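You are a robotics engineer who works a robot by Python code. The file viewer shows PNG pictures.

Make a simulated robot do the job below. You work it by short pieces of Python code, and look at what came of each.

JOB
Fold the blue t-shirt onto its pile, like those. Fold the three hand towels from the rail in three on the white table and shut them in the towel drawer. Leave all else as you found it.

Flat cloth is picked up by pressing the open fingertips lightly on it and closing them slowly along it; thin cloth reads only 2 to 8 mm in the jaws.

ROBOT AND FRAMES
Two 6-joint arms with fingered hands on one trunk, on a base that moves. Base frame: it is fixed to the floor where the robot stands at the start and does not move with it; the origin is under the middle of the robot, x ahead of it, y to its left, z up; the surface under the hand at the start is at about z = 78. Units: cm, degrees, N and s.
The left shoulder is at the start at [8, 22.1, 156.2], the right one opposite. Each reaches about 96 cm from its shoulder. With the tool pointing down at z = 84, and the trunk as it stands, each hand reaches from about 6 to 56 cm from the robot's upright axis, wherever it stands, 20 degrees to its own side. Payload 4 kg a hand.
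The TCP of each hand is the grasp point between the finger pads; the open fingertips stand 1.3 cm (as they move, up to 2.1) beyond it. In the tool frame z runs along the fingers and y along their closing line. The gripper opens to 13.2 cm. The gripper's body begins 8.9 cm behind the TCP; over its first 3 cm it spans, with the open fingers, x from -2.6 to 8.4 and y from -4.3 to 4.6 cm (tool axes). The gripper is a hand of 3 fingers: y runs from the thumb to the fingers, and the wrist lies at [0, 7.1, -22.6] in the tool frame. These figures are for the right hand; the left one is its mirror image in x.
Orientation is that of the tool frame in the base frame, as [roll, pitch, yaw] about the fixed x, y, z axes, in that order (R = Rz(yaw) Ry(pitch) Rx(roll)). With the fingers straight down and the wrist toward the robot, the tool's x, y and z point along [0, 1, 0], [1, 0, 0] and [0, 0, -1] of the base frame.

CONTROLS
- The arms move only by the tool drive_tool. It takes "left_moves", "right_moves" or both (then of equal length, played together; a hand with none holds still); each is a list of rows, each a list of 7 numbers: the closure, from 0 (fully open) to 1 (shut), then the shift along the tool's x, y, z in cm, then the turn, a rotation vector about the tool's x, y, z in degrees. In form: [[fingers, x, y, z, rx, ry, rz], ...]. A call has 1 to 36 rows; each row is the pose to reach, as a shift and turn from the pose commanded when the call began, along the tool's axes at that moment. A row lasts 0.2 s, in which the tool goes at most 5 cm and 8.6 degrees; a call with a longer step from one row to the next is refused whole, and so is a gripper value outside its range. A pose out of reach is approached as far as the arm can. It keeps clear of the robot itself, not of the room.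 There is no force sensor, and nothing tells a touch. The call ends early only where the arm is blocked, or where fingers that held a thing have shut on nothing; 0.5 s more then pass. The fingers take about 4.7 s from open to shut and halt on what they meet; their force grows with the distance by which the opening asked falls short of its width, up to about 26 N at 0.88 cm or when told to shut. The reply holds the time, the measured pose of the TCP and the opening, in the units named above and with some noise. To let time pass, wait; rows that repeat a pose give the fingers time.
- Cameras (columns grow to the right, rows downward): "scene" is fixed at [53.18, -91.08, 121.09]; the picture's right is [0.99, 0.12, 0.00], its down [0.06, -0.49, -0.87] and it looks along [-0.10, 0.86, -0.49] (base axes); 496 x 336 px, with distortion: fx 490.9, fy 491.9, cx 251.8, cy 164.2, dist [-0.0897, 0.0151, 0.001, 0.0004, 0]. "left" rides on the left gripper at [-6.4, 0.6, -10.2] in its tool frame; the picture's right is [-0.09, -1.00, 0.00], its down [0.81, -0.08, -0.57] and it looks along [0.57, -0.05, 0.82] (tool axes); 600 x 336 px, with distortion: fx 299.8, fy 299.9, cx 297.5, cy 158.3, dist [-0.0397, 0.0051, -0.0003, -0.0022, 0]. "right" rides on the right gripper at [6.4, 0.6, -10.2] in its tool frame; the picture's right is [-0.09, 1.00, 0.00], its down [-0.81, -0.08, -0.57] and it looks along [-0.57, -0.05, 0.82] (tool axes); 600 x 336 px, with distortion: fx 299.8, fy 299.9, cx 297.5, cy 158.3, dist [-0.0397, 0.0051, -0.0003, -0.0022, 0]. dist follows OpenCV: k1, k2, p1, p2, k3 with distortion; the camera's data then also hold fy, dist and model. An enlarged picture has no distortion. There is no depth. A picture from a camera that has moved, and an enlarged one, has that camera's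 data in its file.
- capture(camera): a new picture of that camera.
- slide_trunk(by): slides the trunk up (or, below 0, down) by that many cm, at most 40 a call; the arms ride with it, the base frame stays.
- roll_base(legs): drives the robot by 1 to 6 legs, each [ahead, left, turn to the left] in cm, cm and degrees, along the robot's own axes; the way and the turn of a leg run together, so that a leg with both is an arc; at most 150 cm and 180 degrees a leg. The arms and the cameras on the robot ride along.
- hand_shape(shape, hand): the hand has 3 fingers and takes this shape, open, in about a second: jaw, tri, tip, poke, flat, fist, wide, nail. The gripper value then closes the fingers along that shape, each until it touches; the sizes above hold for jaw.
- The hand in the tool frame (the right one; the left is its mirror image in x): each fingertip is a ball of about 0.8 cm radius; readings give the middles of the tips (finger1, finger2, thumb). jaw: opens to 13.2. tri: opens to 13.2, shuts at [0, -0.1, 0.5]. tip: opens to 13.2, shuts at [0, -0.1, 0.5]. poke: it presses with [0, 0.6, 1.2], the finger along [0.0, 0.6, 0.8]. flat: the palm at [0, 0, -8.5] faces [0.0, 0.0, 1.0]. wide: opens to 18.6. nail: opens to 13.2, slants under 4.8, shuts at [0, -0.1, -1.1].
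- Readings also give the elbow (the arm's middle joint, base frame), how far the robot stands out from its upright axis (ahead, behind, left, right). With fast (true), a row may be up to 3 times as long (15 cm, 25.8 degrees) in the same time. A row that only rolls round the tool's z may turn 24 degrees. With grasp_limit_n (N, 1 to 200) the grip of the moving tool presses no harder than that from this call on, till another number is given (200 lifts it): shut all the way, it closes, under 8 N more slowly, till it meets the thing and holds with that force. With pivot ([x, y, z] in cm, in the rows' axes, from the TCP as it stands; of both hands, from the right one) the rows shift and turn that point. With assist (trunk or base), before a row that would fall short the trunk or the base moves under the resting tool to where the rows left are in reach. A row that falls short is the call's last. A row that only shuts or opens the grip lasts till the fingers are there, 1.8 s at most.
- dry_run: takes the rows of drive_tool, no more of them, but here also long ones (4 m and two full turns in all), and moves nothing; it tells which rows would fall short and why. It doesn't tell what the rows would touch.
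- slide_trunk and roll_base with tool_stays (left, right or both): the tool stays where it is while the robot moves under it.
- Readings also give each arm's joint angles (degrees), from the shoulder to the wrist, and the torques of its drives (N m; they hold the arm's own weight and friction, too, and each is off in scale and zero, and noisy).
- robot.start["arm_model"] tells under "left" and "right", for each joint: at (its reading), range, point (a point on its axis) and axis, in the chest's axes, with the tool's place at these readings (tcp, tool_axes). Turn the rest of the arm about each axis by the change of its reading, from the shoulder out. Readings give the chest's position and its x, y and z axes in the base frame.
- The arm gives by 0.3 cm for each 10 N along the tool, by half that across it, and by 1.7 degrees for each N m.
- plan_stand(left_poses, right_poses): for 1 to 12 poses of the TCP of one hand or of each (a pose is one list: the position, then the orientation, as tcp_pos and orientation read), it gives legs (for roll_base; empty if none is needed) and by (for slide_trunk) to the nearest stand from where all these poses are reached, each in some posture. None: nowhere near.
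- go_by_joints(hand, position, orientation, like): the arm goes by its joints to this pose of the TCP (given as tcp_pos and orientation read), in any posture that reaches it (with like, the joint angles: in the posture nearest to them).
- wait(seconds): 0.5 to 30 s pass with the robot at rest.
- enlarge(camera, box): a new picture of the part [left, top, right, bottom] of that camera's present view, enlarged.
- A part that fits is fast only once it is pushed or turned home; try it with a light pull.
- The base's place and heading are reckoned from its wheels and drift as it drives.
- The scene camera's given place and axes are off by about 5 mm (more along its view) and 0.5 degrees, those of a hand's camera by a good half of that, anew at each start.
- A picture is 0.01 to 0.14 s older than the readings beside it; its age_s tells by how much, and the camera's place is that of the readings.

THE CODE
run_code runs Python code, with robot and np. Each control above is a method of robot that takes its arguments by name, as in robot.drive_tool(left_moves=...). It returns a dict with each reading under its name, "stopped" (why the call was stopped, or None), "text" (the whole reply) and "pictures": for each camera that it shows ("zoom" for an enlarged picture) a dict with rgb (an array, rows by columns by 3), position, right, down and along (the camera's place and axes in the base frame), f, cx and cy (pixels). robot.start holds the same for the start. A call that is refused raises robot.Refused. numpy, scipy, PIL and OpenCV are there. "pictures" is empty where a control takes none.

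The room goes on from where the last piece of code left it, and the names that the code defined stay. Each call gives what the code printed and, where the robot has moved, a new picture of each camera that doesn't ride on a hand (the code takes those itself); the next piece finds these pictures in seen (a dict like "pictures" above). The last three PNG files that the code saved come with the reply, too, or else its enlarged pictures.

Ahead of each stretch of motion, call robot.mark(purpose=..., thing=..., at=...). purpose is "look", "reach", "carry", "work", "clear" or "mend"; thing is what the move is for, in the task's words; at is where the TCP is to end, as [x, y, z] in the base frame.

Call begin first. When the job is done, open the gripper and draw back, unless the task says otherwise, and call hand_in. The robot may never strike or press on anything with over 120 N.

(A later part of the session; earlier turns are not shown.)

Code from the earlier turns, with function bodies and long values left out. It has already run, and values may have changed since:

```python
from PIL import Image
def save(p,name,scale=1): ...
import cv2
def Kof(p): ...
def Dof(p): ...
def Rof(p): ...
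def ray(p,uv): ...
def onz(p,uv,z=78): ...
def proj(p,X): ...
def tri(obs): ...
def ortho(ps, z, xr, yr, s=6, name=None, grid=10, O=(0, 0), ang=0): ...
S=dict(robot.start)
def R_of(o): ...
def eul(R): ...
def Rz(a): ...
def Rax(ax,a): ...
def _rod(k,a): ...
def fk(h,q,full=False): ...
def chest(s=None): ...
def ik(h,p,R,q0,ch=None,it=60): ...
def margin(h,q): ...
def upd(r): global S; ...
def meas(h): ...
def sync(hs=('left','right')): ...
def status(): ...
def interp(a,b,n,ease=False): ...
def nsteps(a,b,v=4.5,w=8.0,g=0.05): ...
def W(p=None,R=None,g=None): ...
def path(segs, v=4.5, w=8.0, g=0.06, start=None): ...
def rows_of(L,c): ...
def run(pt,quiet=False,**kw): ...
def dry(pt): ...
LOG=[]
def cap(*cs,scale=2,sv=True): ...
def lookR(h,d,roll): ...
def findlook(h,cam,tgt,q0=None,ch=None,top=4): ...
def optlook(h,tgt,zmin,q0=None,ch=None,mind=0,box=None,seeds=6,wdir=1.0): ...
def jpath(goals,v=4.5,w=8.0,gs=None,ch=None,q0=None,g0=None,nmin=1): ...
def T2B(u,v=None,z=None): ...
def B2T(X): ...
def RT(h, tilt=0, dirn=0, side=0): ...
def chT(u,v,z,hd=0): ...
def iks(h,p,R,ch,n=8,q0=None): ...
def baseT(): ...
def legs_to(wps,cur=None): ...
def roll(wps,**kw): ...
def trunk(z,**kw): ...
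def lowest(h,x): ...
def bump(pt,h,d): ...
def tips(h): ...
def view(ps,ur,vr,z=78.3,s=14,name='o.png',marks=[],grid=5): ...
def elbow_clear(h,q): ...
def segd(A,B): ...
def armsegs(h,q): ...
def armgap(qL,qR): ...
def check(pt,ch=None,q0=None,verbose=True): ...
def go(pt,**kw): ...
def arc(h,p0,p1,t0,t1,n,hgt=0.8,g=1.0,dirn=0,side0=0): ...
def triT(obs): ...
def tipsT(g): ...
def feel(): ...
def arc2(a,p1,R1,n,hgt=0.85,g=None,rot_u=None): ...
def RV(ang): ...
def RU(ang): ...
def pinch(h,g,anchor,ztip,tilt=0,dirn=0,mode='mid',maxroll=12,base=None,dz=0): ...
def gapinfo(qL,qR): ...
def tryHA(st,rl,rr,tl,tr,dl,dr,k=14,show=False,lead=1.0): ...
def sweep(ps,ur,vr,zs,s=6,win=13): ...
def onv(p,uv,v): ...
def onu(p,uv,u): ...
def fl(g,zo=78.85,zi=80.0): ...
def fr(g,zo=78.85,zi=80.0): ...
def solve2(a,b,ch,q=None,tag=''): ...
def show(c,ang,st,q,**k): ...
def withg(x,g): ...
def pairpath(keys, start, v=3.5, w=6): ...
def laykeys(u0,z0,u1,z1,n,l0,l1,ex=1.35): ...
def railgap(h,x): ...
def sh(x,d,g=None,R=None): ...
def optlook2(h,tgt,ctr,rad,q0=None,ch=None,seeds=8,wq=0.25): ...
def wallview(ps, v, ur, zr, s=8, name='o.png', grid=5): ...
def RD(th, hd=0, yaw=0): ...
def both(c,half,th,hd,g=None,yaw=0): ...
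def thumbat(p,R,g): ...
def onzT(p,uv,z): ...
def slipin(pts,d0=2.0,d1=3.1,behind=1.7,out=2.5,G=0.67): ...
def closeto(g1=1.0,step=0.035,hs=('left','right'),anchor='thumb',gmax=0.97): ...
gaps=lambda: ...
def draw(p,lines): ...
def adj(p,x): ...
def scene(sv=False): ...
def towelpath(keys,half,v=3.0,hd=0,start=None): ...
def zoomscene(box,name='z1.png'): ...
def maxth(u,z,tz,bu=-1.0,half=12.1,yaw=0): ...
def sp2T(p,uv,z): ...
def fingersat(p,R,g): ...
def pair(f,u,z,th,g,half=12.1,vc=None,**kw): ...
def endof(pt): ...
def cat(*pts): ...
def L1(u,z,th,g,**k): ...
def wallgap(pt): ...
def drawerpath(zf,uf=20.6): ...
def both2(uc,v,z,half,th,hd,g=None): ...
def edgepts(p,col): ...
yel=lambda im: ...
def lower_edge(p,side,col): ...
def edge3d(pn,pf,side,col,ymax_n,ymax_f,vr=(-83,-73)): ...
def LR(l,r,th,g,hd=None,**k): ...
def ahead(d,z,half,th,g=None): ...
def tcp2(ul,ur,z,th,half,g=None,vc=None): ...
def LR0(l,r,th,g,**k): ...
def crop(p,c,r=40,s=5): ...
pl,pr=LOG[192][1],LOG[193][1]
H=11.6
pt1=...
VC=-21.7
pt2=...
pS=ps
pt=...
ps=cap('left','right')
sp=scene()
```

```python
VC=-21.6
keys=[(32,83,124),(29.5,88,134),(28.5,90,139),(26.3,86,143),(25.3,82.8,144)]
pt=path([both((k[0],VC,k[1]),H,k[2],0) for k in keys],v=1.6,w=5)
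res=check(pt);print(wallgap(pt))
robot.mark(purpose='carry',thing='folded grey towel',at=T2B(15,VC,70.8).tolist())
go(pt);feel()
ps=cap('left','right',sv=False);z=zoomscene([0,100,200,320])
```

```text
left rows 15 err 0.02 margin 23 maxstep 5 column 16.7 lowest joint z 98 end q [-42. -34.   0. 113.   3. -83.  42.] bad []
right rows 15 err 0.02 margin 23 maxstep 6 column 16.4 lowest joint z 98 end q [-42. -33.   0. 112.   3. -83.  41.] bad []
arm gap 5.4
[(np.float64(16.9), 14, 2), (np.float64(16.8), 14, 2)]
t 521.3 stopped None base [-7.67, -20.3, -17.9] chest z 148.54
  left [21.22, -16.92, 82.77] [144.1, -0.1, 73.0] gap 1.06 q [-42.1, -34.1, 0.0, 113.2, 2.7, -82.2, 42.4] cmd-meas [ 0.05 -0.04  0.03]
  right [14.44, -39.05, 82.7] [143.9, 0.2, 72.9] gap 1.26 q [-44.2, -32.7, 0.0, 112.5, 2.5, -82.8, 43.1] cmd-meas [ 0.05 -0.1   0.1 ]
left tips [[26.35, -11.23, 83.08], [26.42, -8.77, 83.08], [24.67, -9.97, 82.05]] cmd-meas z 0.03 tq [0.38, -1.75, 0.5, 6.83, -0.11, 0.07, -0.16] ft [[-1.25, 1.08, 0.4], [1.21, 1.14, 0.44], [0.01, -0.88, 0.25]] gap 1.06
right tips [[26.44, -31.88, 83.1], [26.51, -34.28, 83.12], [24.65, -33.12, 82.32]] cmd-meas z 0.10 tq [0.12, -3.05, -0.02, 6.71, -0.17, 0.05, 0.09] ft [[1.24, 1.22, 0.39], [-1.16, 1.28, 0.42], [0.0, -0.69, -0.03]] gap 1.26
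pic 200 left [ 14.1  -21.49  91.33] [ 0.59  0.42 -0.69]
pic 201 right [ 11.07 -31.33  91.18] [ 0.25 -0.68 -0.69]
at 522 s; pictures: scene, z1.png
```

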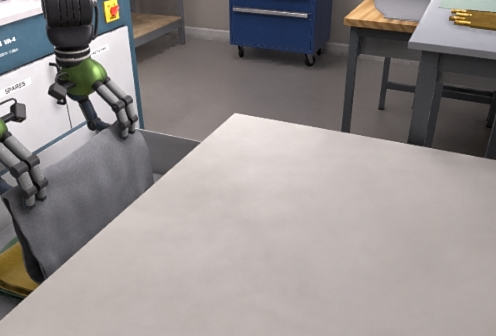

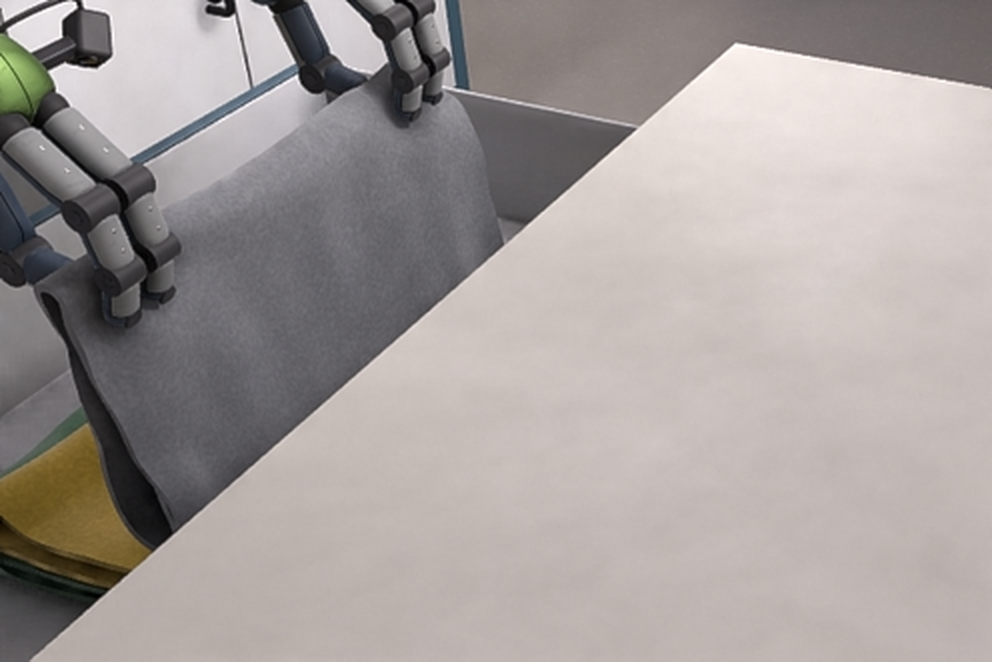

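```python
for uv in [(36,290),(70,345),(100,450),(115,510),(150,548),(120,440),(175,525)]:
    print(uv,np.array(onv(z,np.array(uv)/2,-36.0)).round(1))
Image.fromarray(np.hstack([ps[0]['rgb'],ps[1]['rgb']])).save('a.png')
```

```text
(36, 290) [[ 24.1 -36.   85.2]]
(70, 345) [[ 25.3 -36.   82.4]]
(100, 450) [[ 25.1 -36.   76.1]]
(115, 510) [[ 24.8 -36.   72.2]]
(150, 548) [[ 26.5 -36.   70.3]]
(120, 440) [[ 26.7 -36.   77.3]]
(175, 525) [[ 28.8 -36.   72.7]]
at 522 s; pictures: a.png
```

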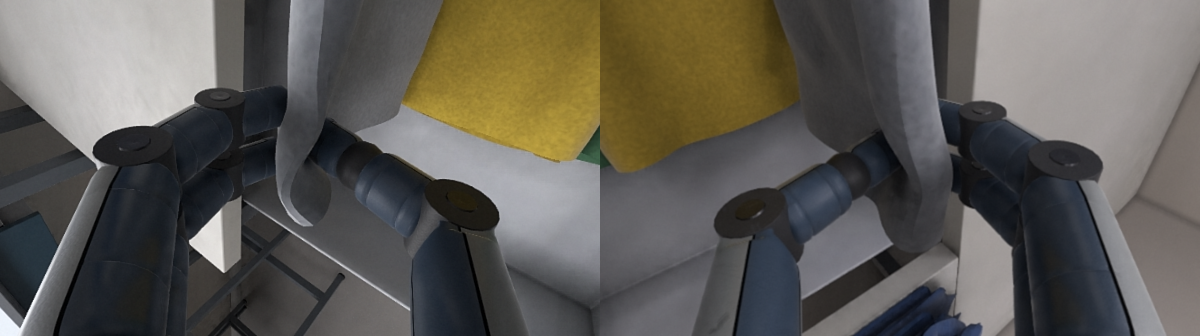

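```python
keys=[(25.4,80.6,143),(23,78.2,140),(19,74.8,142),(16,72.3,146),(14.6,70.9,149)]
pt=path([both((k[0],VC,k[1]),H,k[2],0) for k in keys],v=1.3,w=5)
res=check(pt);print(wallgap(pt))
go(pt);feel()
ps=cap('left','right');z=zoomscene([0,130,160,310])
```

```text
left rows 16 err 0.02 margin 32 maxstep 4 column 16.4 lowest joint z 94 end q [-75. -32.   0.  91.  10. -62.  71.] bad []
right rows 16 err 0.02 margin 32 maxstep 4 column 16.4 lowest joint z 94 end q [-74. -32.   0.  91.  10. -62.  68.] bad []
arm gap 5.4
[(np.float64(2.1), 15, 2), (np.float64(1.7), 15, 2)]
t 526.9 stopped None base [-7.67, -20.3, -17.9] chest z 148.54
  left [11.08, -13.82, 70.82] [148.8, 0.1, 73.1] gap 1.06 q [-76.6, -32.3, 0.0, 91.0, 9.9, -60.9, 72.6] cmd-meas [-0.04 -0.01  0.08]
  right [4.25, -35.95, 70.82] [148.9, -0.1, 73.0] gap 1.26 q [-76.1, -31.4, 0.0, 90.6, 9.8, -61.8, 70.5] cmd-meas [ 0.01 -0.07  0.08]
left tips [[15.77, -11.22, 71.04], [15.84, -8.76, 71.03], [14.01, -9.97, 70.15]] cmd-meas z 0.08 tq [0.69, -3.01, 0.45, 5.15, 0.16, 0.06, -0.32] ft [[-1.25, 1.08, 0.4], [1.21, 1.14, 0.44], [0.01, -0.88, 0.25]] gap 1.06
right tips [[15.74, -31.94, 71.12], [15.79, -34.37, 71.09], [13.97, -33.14, 70.49]] cmd-meas z 0.08 tq [-0.13, -3.94, 0.21, 4.92, 0.09, -0.26, 0.16] ft [[1.2, 1.15, 0.34], [-1.23, 1.18, 0.39], [0.0, -0.69, -0.03]] gap 1.26
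pic 202 left [  4.68 -18.61  79.83] [ 0.53  0.44 -0.73]
pic 203 right [  1.6  -28.49  79.8 ] [ 0.19 -0.66 -0.73]
at 527 s; pictures: scene, left.png, right.png, z1.png
```

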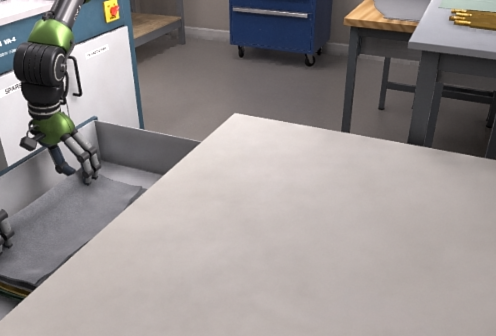

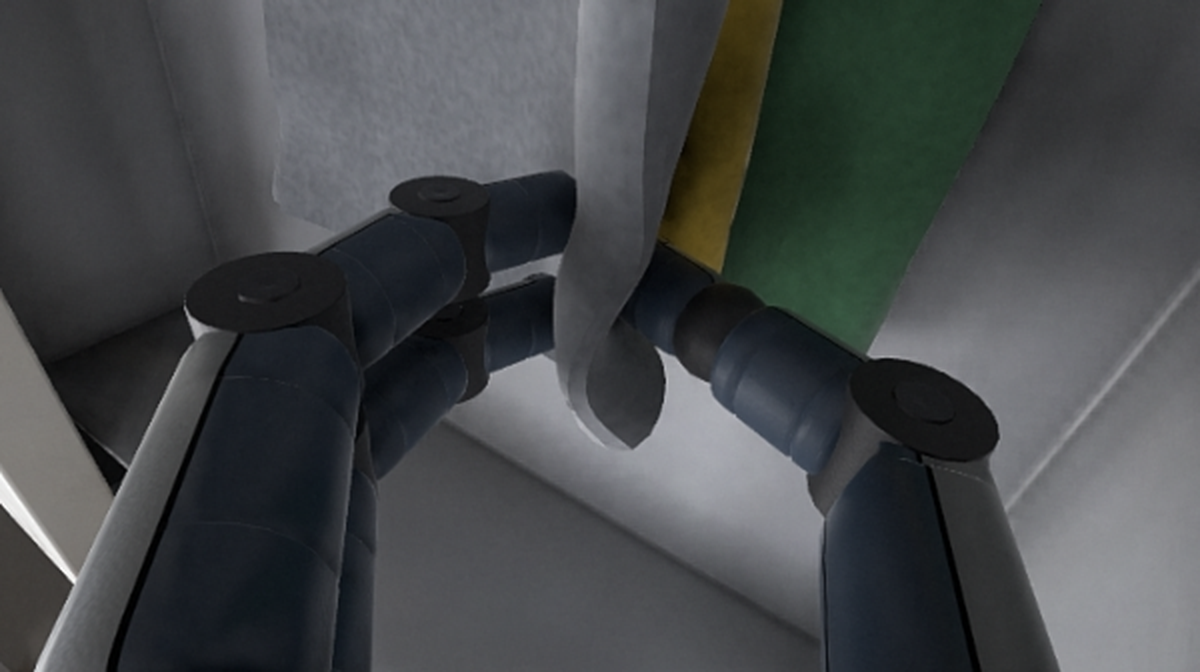

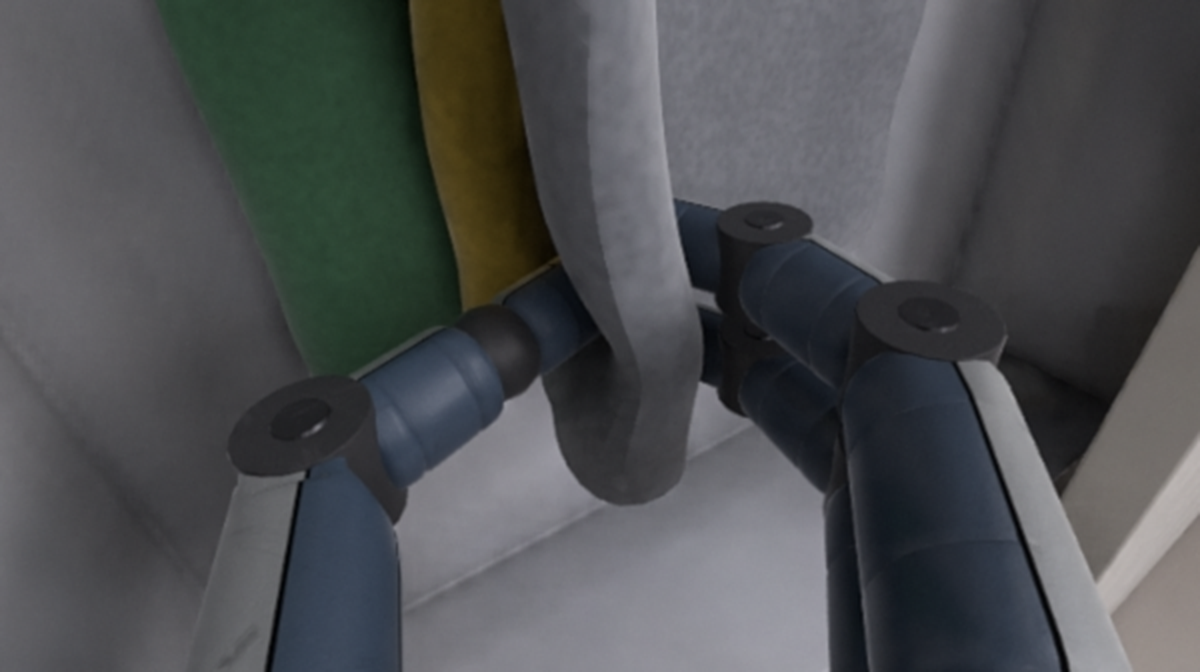

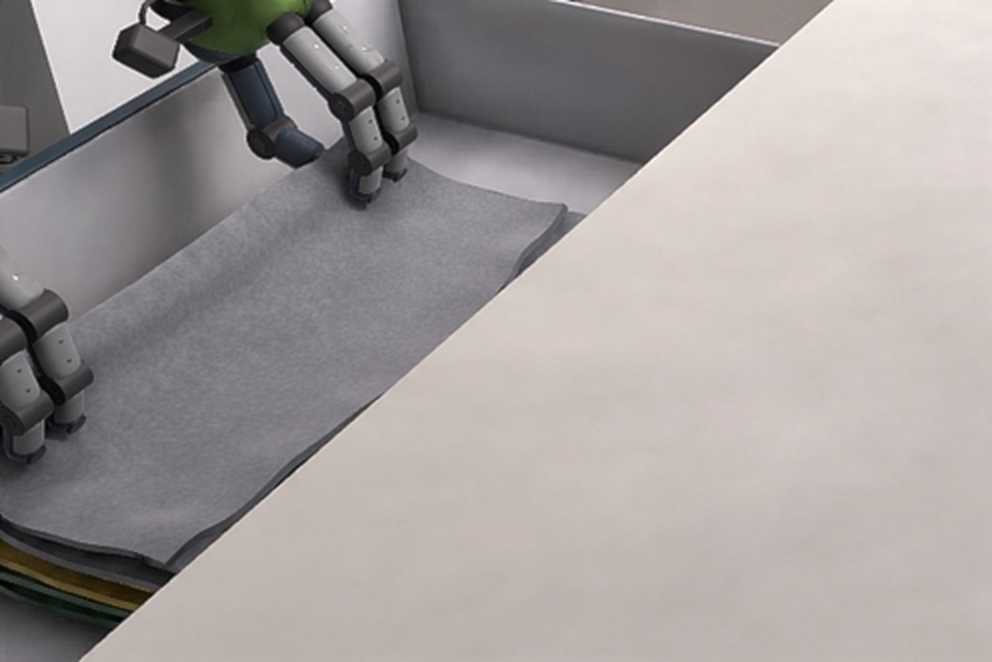

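```python
robot.mark(purpose='clear',thing='folded grey towel',at=T2B(17,VC,80).tolist())
pt=path([pair(thumbat,13.9,70.1,151,0.8,half=H),pair(thumbat,12.8,70.1,158,0.67,half=H+4.9,v=1.3),pair(thumbat,13.5,75,154,0.67,half=H+5.0,v=2.5),pair(thumbat,15,81,148,0.67,half=H+4,v=3.5)],g=0.05)
print(wallgap(pt));check(pt)
go(pt);feel()
ps=cap('left','right');z=zoomscene([0,130,180,320])
```

```text
[(np.float64(2.5), 0, 2), (np.float64(2.1), 0, 2)]
left rows 13 err 0.01 margin 21 maxstep 9 column 16.6 lowest joint z 94 end q [-51. -45.   0. 118.   6. -79.  50.] bad []
right rows 13 err 0.01 margin 22 maxstep 8 column 16.3 lowest joint z 94 end q [-50. -44.   0. 118.   6. -79.  48.] bad []
arm gap 5.4
t 530.1 stopped None base [-7.67, -20.3, -17.9] chest z 148.54
  left [14.78, -10.73, 82.86] [148.1, 0.0, 72.9] gap 4.33 q [-52.0, -45.1, 0.0, 118.1, 6.6, -78.1, 51.1] cmd-meas [ 0.09 -0.09  0.07]
  right [5.68, -40.56, 82.87] [147.9, -0.3, 73.2] gap 4.27 q [-52.9, -43.9, 0.0, 117.8, 6.5, -78.7, 50.4] cmd-meas [ 0.07 -0.1   0.06]
left tips [[20.05, -7.19, 84.07], [20.05, -4.77, 84.06], [14.81, -5.94, 80.93]] cmd-meas z 0.07 tq [0.32, -5.51, 0.85, 7.06, -0.11, 0.27, -0.31] ft [[-1.25, 3.0, 0.44], [1.17, 2.99, 0.45], [0.0, -3.11, 0.34]] gap 4.33
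right tips [[20.12, -35.96, 84.06], [20.13, -38.29, 84.06], [14.94, -37.21, 80.96]] cmd-meas z 0.06 tq [-0.96, -6.7, 0.31, 6.6, -0.1, 0.04, 0.07] ft [[1.16, 3.03, 0.5], [-1.17, 3.04, 0.49], [-0.08, -3.01, 0.37]] gap 4.27
pic 204 left [  8.25 -15.47  91.8 ] [ 0.54  0.43 -0.72]
pic 205 right [  2.84 -33.11  91.77] [ 0.21 -0.66 -0.72]
at 530 s; pictures: scene, left.png, right.png, z1.png
```

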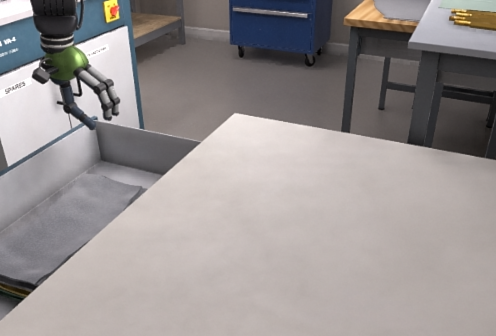

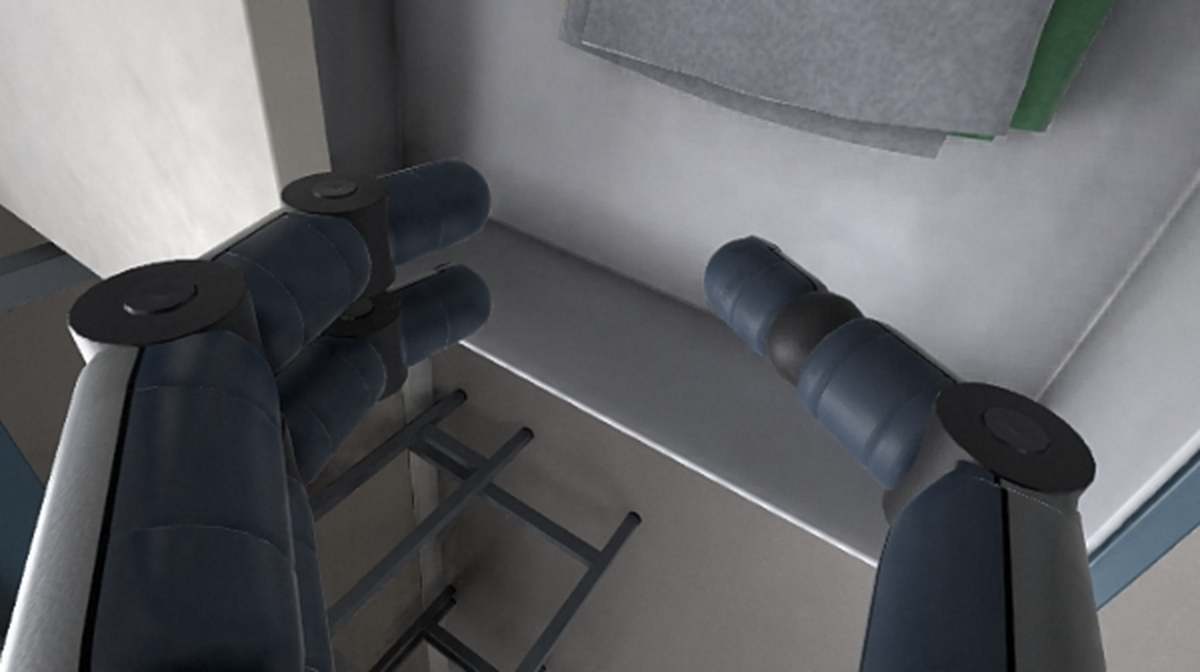

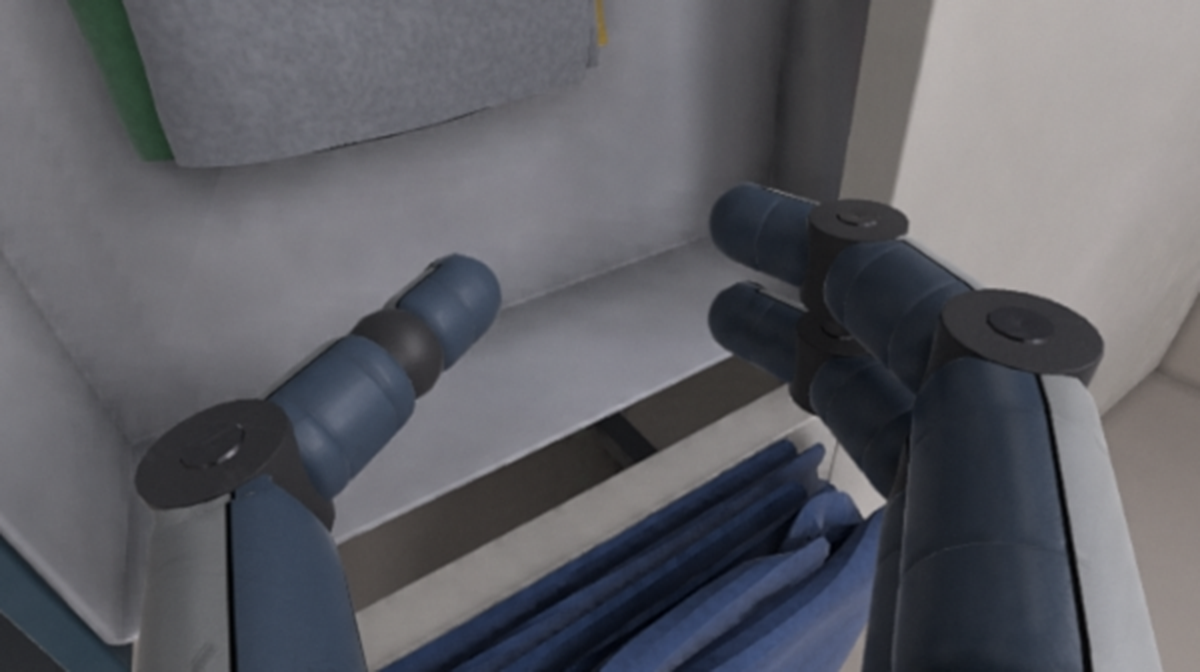

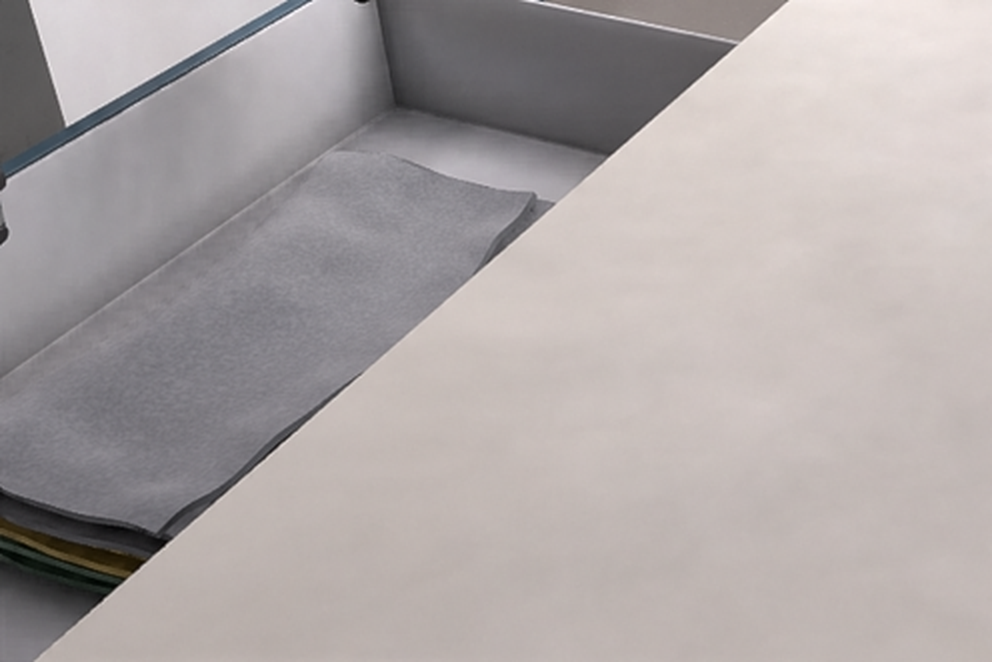

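```python
sp=scene();print('stack top',np.array(onv(z,np.array((370,152))/2,-7.3)).round(1))
for bu,tz in [(-30,138),(-33,134),(-36,131)]:
    ch=chT(bu,-21.6,tz,-0.5);q=np.array(S['left_joint angles'],float);print(bu,tz)
    for u,th in [(-6,125),(-1,112),(10,108),(25,105),(37.8,105)]:
        q,e=ik('left',T2B(u,-7.5,67),RD(th),q,ch,100);print('  ',u,q.round(0),'%.1f'%e,'col %.0f'%elbow_clear('left',q))
```

```text
stack top [[13.6 -7.3 70.5]]
-30 138
   -6 [-80. -38.   0.  98. -17. -59.  89.] 0.0 col 16
   -1 [-72. -34.   0.  89. -35. -51.  93.] 0.0 col 17
   10 [-31. -25.   0.  82. -30. -33.  53.] 0.0 col 16
   25 [-15.  -5.   0.  65. -20. -27.  31.] 0.0 col 17
   37.8 [-10.  19.   0.  33. -20. -18.  28.] 0.0 col 17
-33 134
   -6 [-60. -40.   0. 106. -15. -60.  67.] 0.0 col 17
   -1 [-54. -36.   0.  98. -30. -49.  72.] 0.0 col 17
   10 [-26. -25.   0.  90. -22. -38.  40.] 0.0 col 15
   25 [-14.  -5.   0.  72. -15. -34.  24.] 0.0 col 17
   37.8 [-10.  18.   0.  43. -13. -27.  20.] 0.0 col 17
-36 131
   -6 [-46. -40.   0. 112. -12. -63.  51.] 0.0 col 17
   -1 [-41. -36.   0. 104. -24. -49.  55.] 0.0 col 17
   10 [-22. -23.   0.  95. -17. -43.  32.] 0.0 col 15
   25 [-13.  -3.   0.  75. -12. -39.  20.] 0.0 col 17
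   37.8 [ -9.  20.   0.  45. -10. -31.  17.] 0.0 col 17
at 530 s; pictures: none, as the robot has not moved
```

```python
robot.mark(purpose='reach',thing='towel drawer',at=T2B(-1.5,-7.5,67.5).tolist())
b=baseT();r=roll([(-31,b[1],b[2])])
trunk(137)
pt=path([{'left':[T2B(-7.5,-7,69),RD(122),0.88]},{'left':[T2B(-2.0,-7.5,67.5),RD(110),0.97]}],v=3.0)
check(pt)
go(pt);feel();ps=cap('left','right')
```

```text
legs [[-29.6, -0.5, 0.0]]
t 532.0 stopped None base [-35.23, -11.6, -17.9] chest z 148.53
  left [-13.21, -2.34, 82.91] [147.9, -0.1, 72.8] gap 4.33 q [-51.5, -44.8, 0.0, 118.0, 6.5, -78.3, 50.6] cmd-meas [0. 0. 0.]
  right [-22.39, -32.04, 82.89] [147.7, -0.2, 73.0] gap 4.27 q [-52.4, -43.8, 0.0, 117.6, 6.5, -78.7, 49.9] cmd-meas [0. 0. 0.]
baseT [-30.3  -21.39  -0.9 ]
t 534.1 stopped None base [-35.22, -11.6, -17.9] chest z 137.06
  left [-12.96, -2.36, 71.39] [148.1, -0.1, 72.8] gap 4.33 q [-52.1, -45.0, 0.0, 118.1, 6.6, -78.1, 51.2] cmd-meas [0. 0. 0.]
  right [-22.15, -32.09, 71.33] [147.9, -0.3, 73.1] gap 4.27 q [-53.1, -43.9, 0.0, 117.6, 6.5, -78.5, 50.6] cmd-meas [0. 0. 0.]
left rows 6 err 0.01 margin 16 maxstep 14 column 14.4 lowest joint z 82 end q [-76. -35.   0.  91. -36. -55.  98.] bad []
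t 535.9 stopped None base [-35.22, -11.6, -17.9] chest z 137.06
  left [-4.11, -6.58, 67.45] [110.1, 0.0, 73.1] gap 0.76 q [-78.1, -34.9, 0.0, 90.8, -36.4, -55.7, 100.0] cmd-meas [ 0.   -0.01  0.05]
  right [-22.11, -32.09, 71.28] [147.9, -0.3, 73.0] gap 4.27 q [-53.1, -43.9, 0.0, 117.6, 6.5, -78.5, 50.6] cmd-meas [-0.04  0.    0.05]
left tips [[-1.3, -8.68, 68.19], [-1.43, -6.24, 68.11], [-2.12, -7.49, 66.66]] cmd-meas z 0.05 tq [0.56, -2.87, 1.12, 5.24, -0.45, 0.01, -0.31] ft [[-1.19, 0.94, 0.41], [1.25, 0.82, 0.32], [0.0, -0.78, 0.16]] gap 0.76
right tips [[-8.93, -36.0, 72.47], [-8.93, -38.33, 72.47], [-14.11, -37.22, 69.37]] cmd-meas z 0.05 tq [-0.57, -6.59, -0.06, 6.54, 0.0, 0.04, 0.04] ft [[1.16, 3.03, 0.5], [-1.17, 3.04, 0.49], [-0.08, -3.01, 0.37]] gap 4.27
pic 206 left [-14.92 -10.03  71.48] [ 0.88  0.33 -0.33]
pic 207 right [-24.93 -24.62  80.19] [ 0.2  -0.66 -0.72]
at 536 s; pictures: scene, left.png, right.png
```

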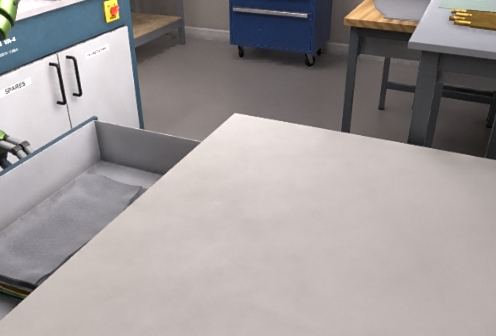

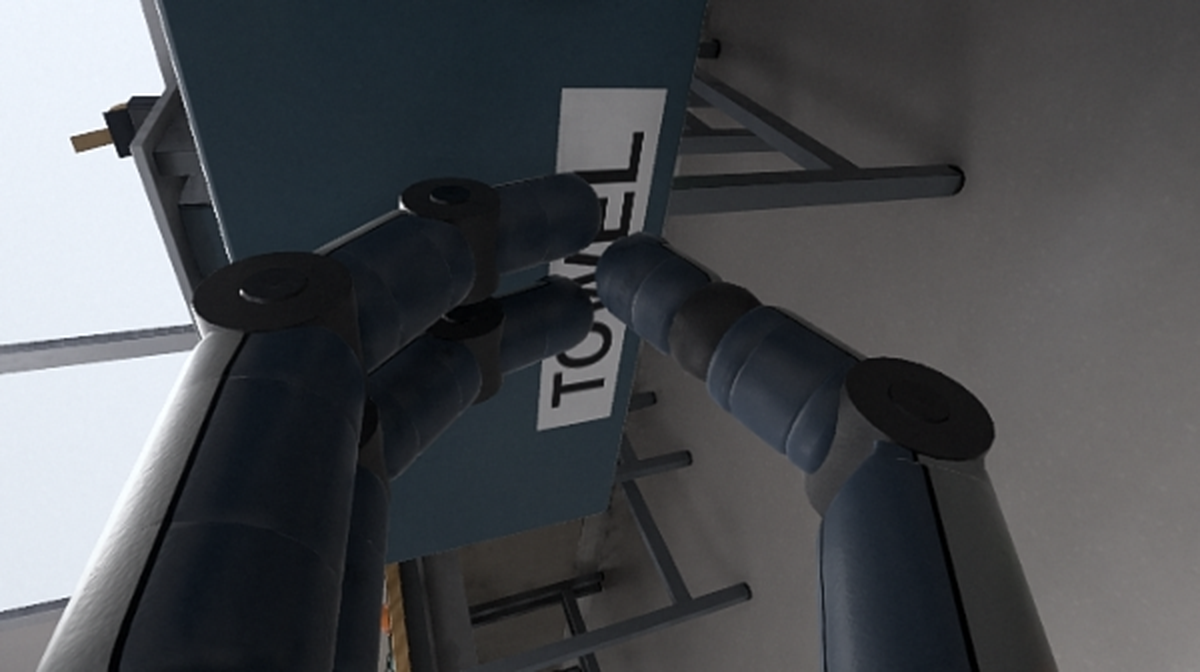

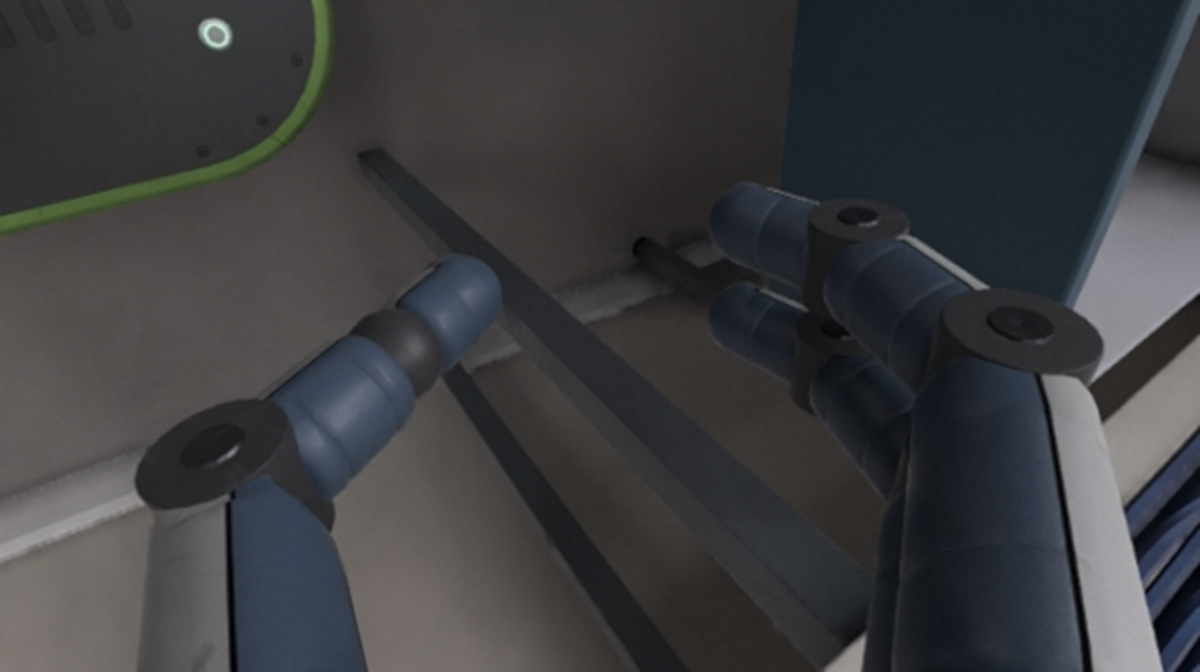

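```python
robot.mark(purpose='work',thing='towel drawer',at=T2B(37.5,-7.5,67.3).tolist())
W1=lambda u,th,v:{'left':[T2B(u,-7.5,67.3),RD(th),0.97],'v':v}
pt=path([W1(1.5,109,0.9),W1(5,108,1.3),W1(30,103,2.1),W1(35.3,102,1.1)])
check(pt)
r=go(pt);feel();ps=cap('left')
```

```text
left rows 24 err 0.00 margin 32 maxstep 7 column 14.7 lowest joint z 79 end q [-11.  13.   0.  42. -22. -19.  31.] bad []
t 541.3 stopped None base [-35.22, -11.6, -17.9] chest z 137.05
  left [30.85, -17.31, 66.97] [102.5, -0.5, 72.6] gap 0.41 q [-10.9, 11.0, 0.0, 45.1, -21.5, -20.4, 29.2] cmd-meas [ 0.71 -0.18  0.33]
  right [-22.15, -32.15, 71.26] [147.9, -0.3, 73.0] gap 4.27 q [-53.1, -43.9, 0.0, 117.5, 6.5, -78.5, 50.6] cmd-meas [0.   0.06 0.07]
left tips [[35.3, -8.78, 67.9], [35.39, -6.37, 67.92], [34.79, -7.56, 65.79]] cmd-meas z 0.33 tq [4.41, 24.2, 0.75, 12.1, 0.01, 1.96, 0.28] ft [[-1.23, 1.08, 0.52], [1.18, 1.1, 0.6], [-0.03, -1.1, 0.48]] gap 0.41
right tips [[-8.95, -36.07, 72.45], [-8.95, -38.4, 72.45], [-14.14, -37.29, 69.35]] cmd-meas z 0.07 tq [-0.2, -6.21, 0.3, 6.58, -0.01, -0.04, 0.02] ft [[1.16, 3.03, 0.5], [-1.17, 3.04, 0.49], [-0.08, -3.01, 0.37]] gap 4.27
pic 208 left [ 19.58 -20.57  69.68] [ 0.92  0.31 -0.22]
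at 541 s; pictures: scene, left.png
```

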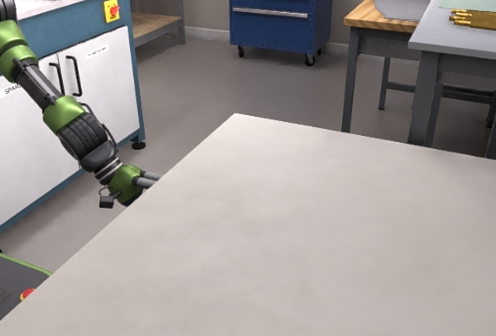

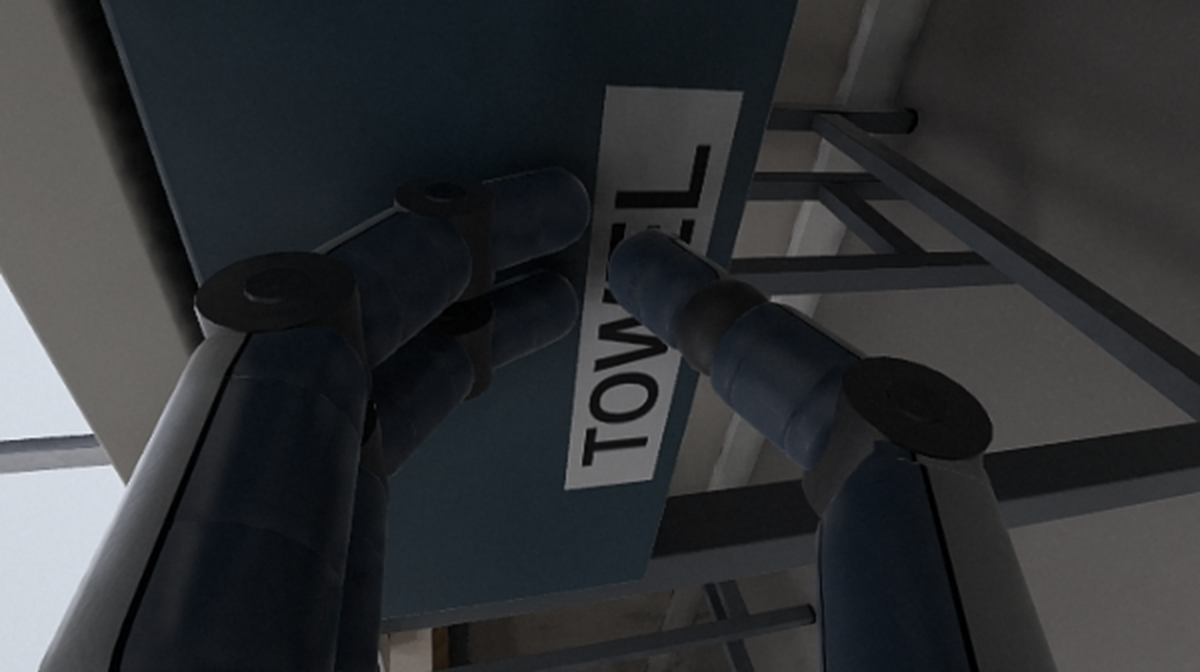

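```python
p=ps[0]
print('face bottom',sp2T(p,(645,578),63.3),sp2T(p,(796,10),63.3),'face top',sp2T(p,(105,10),74.6),sp2T(p,(197,275),74.6))
print('table lower edge',sp2T(p,(3,280),75.4),sp2T(p,(120,478),75.4))
p0=LOG[206][1]
print('open face bottom',sp2T(p0,(608,512),63.3),sp2T(p0,(705,10),63.3),'top',sp2T(p0,(160,10),74.6),sp2T(p0,(228,250),74.6))
save(LOG[82][1],'a.png',2);save(LOG[81][1],'b.png',2)
im=cv2.convertScaleAbs(p['rgb'],alpha=2.5);Image.fromarray(im).resize((1200,672)).save('c.png')
```

```text
face bottom [[36.5  6.9 63.3]] [[ 35.8 -12.7  63.3]] face top [[ 35.9 -12.1  74.6]] [[36.  -7.4 74.6]]
table lower edge [[32.6 -9.4 75.4]] [[32.7 -5.4 75.4]]
open face bottom [[ 3.3  8.1 63.3]] [[  2.7 -12.   63.3]] top [[  2.4 -11.7  74.6]] [[ 2.4 -6.7 74.6]]
at 541 s; pictures: a.png, b.png, c.png
```

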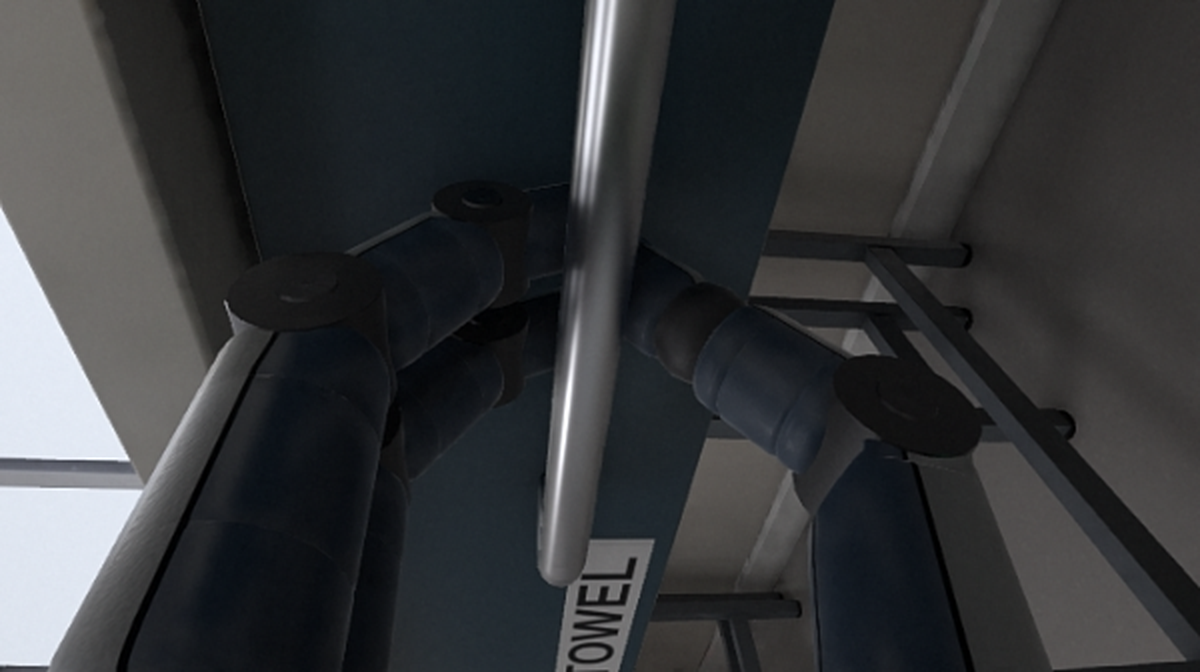

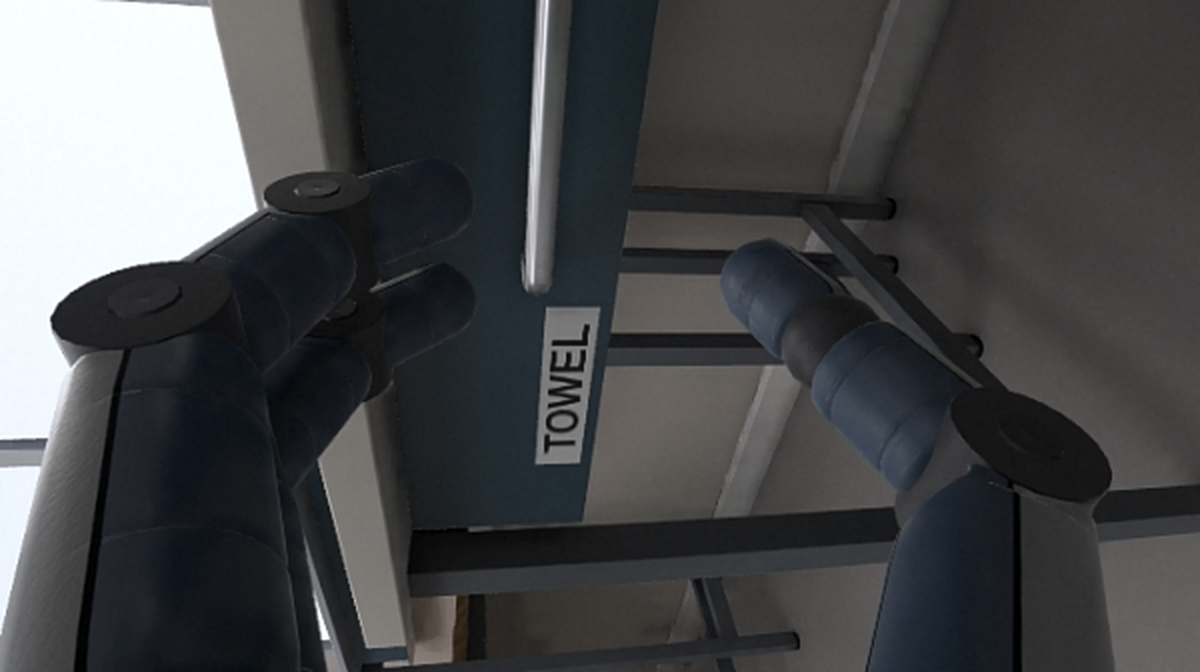

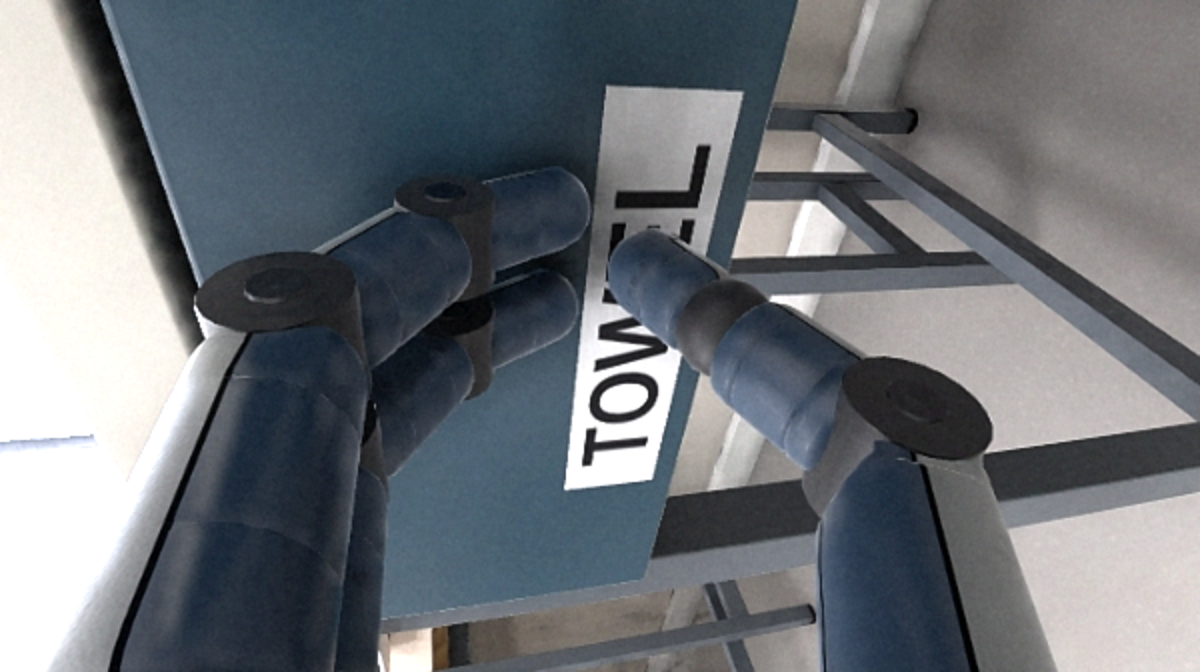

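```python
pt=path([W1(36.7,102,0.5)])
r=go(pt);feel();ps=cap('left')
```

```text
t 542.5 stopped None base [-35.22, -11.6, -17.9] chest z 137.06
  left [32.24, -17.76, 66.99] [102.2, -0.2, 72.6] gap 0.46 q [-10.4, 14.3, 0.0, 40.0, -22.1, -18.4, 29.8] cmd-meas [ 0.66 -0.14  0.31]
  right [-22.18, -32.14, 71.27] [147.9, -0.3, 73.0] gap 4.27 q [-53.1, -43.8, 0.0, 117.5, 6.5, -78.5, 50.6] cmd-meas [0.03 0.05 0.06]
left tips [[36.75, -8.8, 67.93], [36.84, -6.37, 68.0], [36.26, -7.59, 65.81]] cmd-meas z 0.31 tq [4.14, 23.35, 0.62, 10.91, 0.04, 1.69, 0.27] ft [[-1.23, 1.08, 0.52], [1.2, 1.15, 0.58], [-0.03, -1.1, 0.48]] gap 0.46
right tips [[-8.98, -36.07, 72.46], [-8.98, -38.4, 72.46], [-14.17, -37.29, 69.36]] cmd-meas z 0.06 tq [-0.49, -6.36, 0.01, 6.43, -0.04, 0.06, 0.08] ft [[1.16, 3.03, 0.5], [-1.17, 3.04, 0.49], [-0.08, -3.01, 0.37]] gap 4.27
pic 209 left [ 20.96 -21.01  69.7 ] [ 0.92  0.31 -0.22]
at 542 s; pictures: scene, left.png
```

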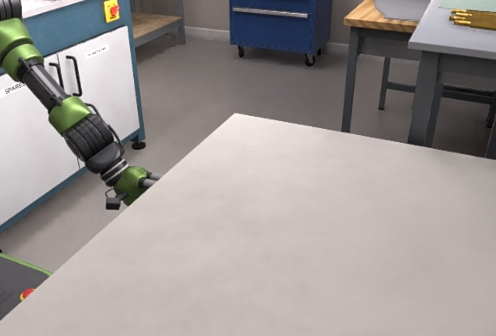

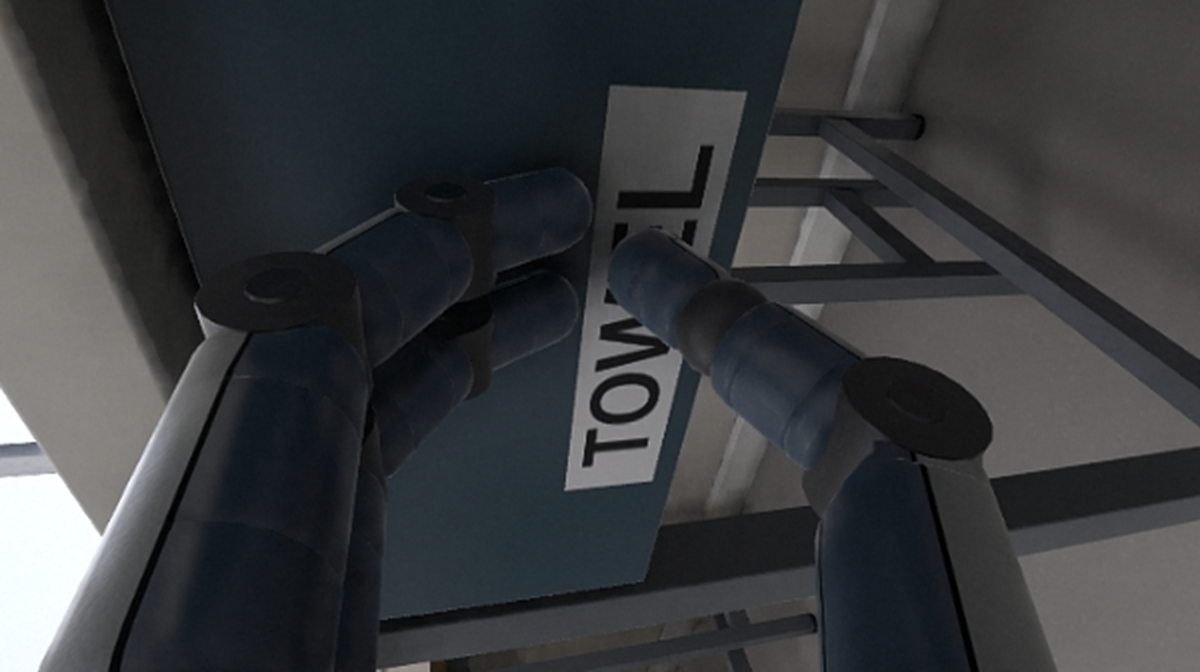

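```python
pt=path([W1(38.75,102,0.5)])
check(pt)
r=go(pt);feel();ps=cap('left')
p=ps[0]
```

```text
left rows 5 err 0.01 margin 24 maxstep 5 column 17.3 lowest joint z 79 end q [-10.  23.   0.  26. -29. -13.  37.] bad []
t 544.0 stopped None base [-35.22, -11.6, -17.9] chest z 137.06
  left [34.26, -18.43, 67.02] [102.1, -0.2, 72.6] gap 0.38 q [-9.9, 20.1, 0.0, 30.7, -26.1, -14.9, 33.6] cmd-meas [ 0.6  -0.07  0.28]
  right [-22.17, -32.14, 71.27] [147.9, -0.3, 73.0] gap 4.27 q [-53.1, -43.9, 0.0, 117.5, 6.5, -78.5, 50.6] cmd-meas [0.02 0.05 0.06]
left tips [[38.92, -8.78, 67.93], [38.97, -6.39, 67.87], [38.39, -7.64, 65.84]] cmd-meas z 0.28 tq [4.02, 24.28, 0.01, 9.7, 0.05, 1.25, 0.32] ft [[-1.16, 1.06, 0.57], [1.23, 1.0, 0.61], [-0.03, -1.1, 0.48]] gap 0.38
right tips [[-8.97, -36.06, 72.46], [-8.97, -38.39, 72.46], [-14.16, -37.29, 69.36]] cmd-meas z 0.06 tq [-0.44, -6.42, -0.32, 6.3, -0.01, -0.04, 0.12] ft [[1.16, 3.03, 0.5], [-1.17, 3.04, 0.49], [-0.08, -3.01, 0.37]] gap 4.27
pic 210 left [ 22.99 -21.66  69.71] [ 0.92  0.31 -0.22]
at 544 s; pictures: scene, left.png
```

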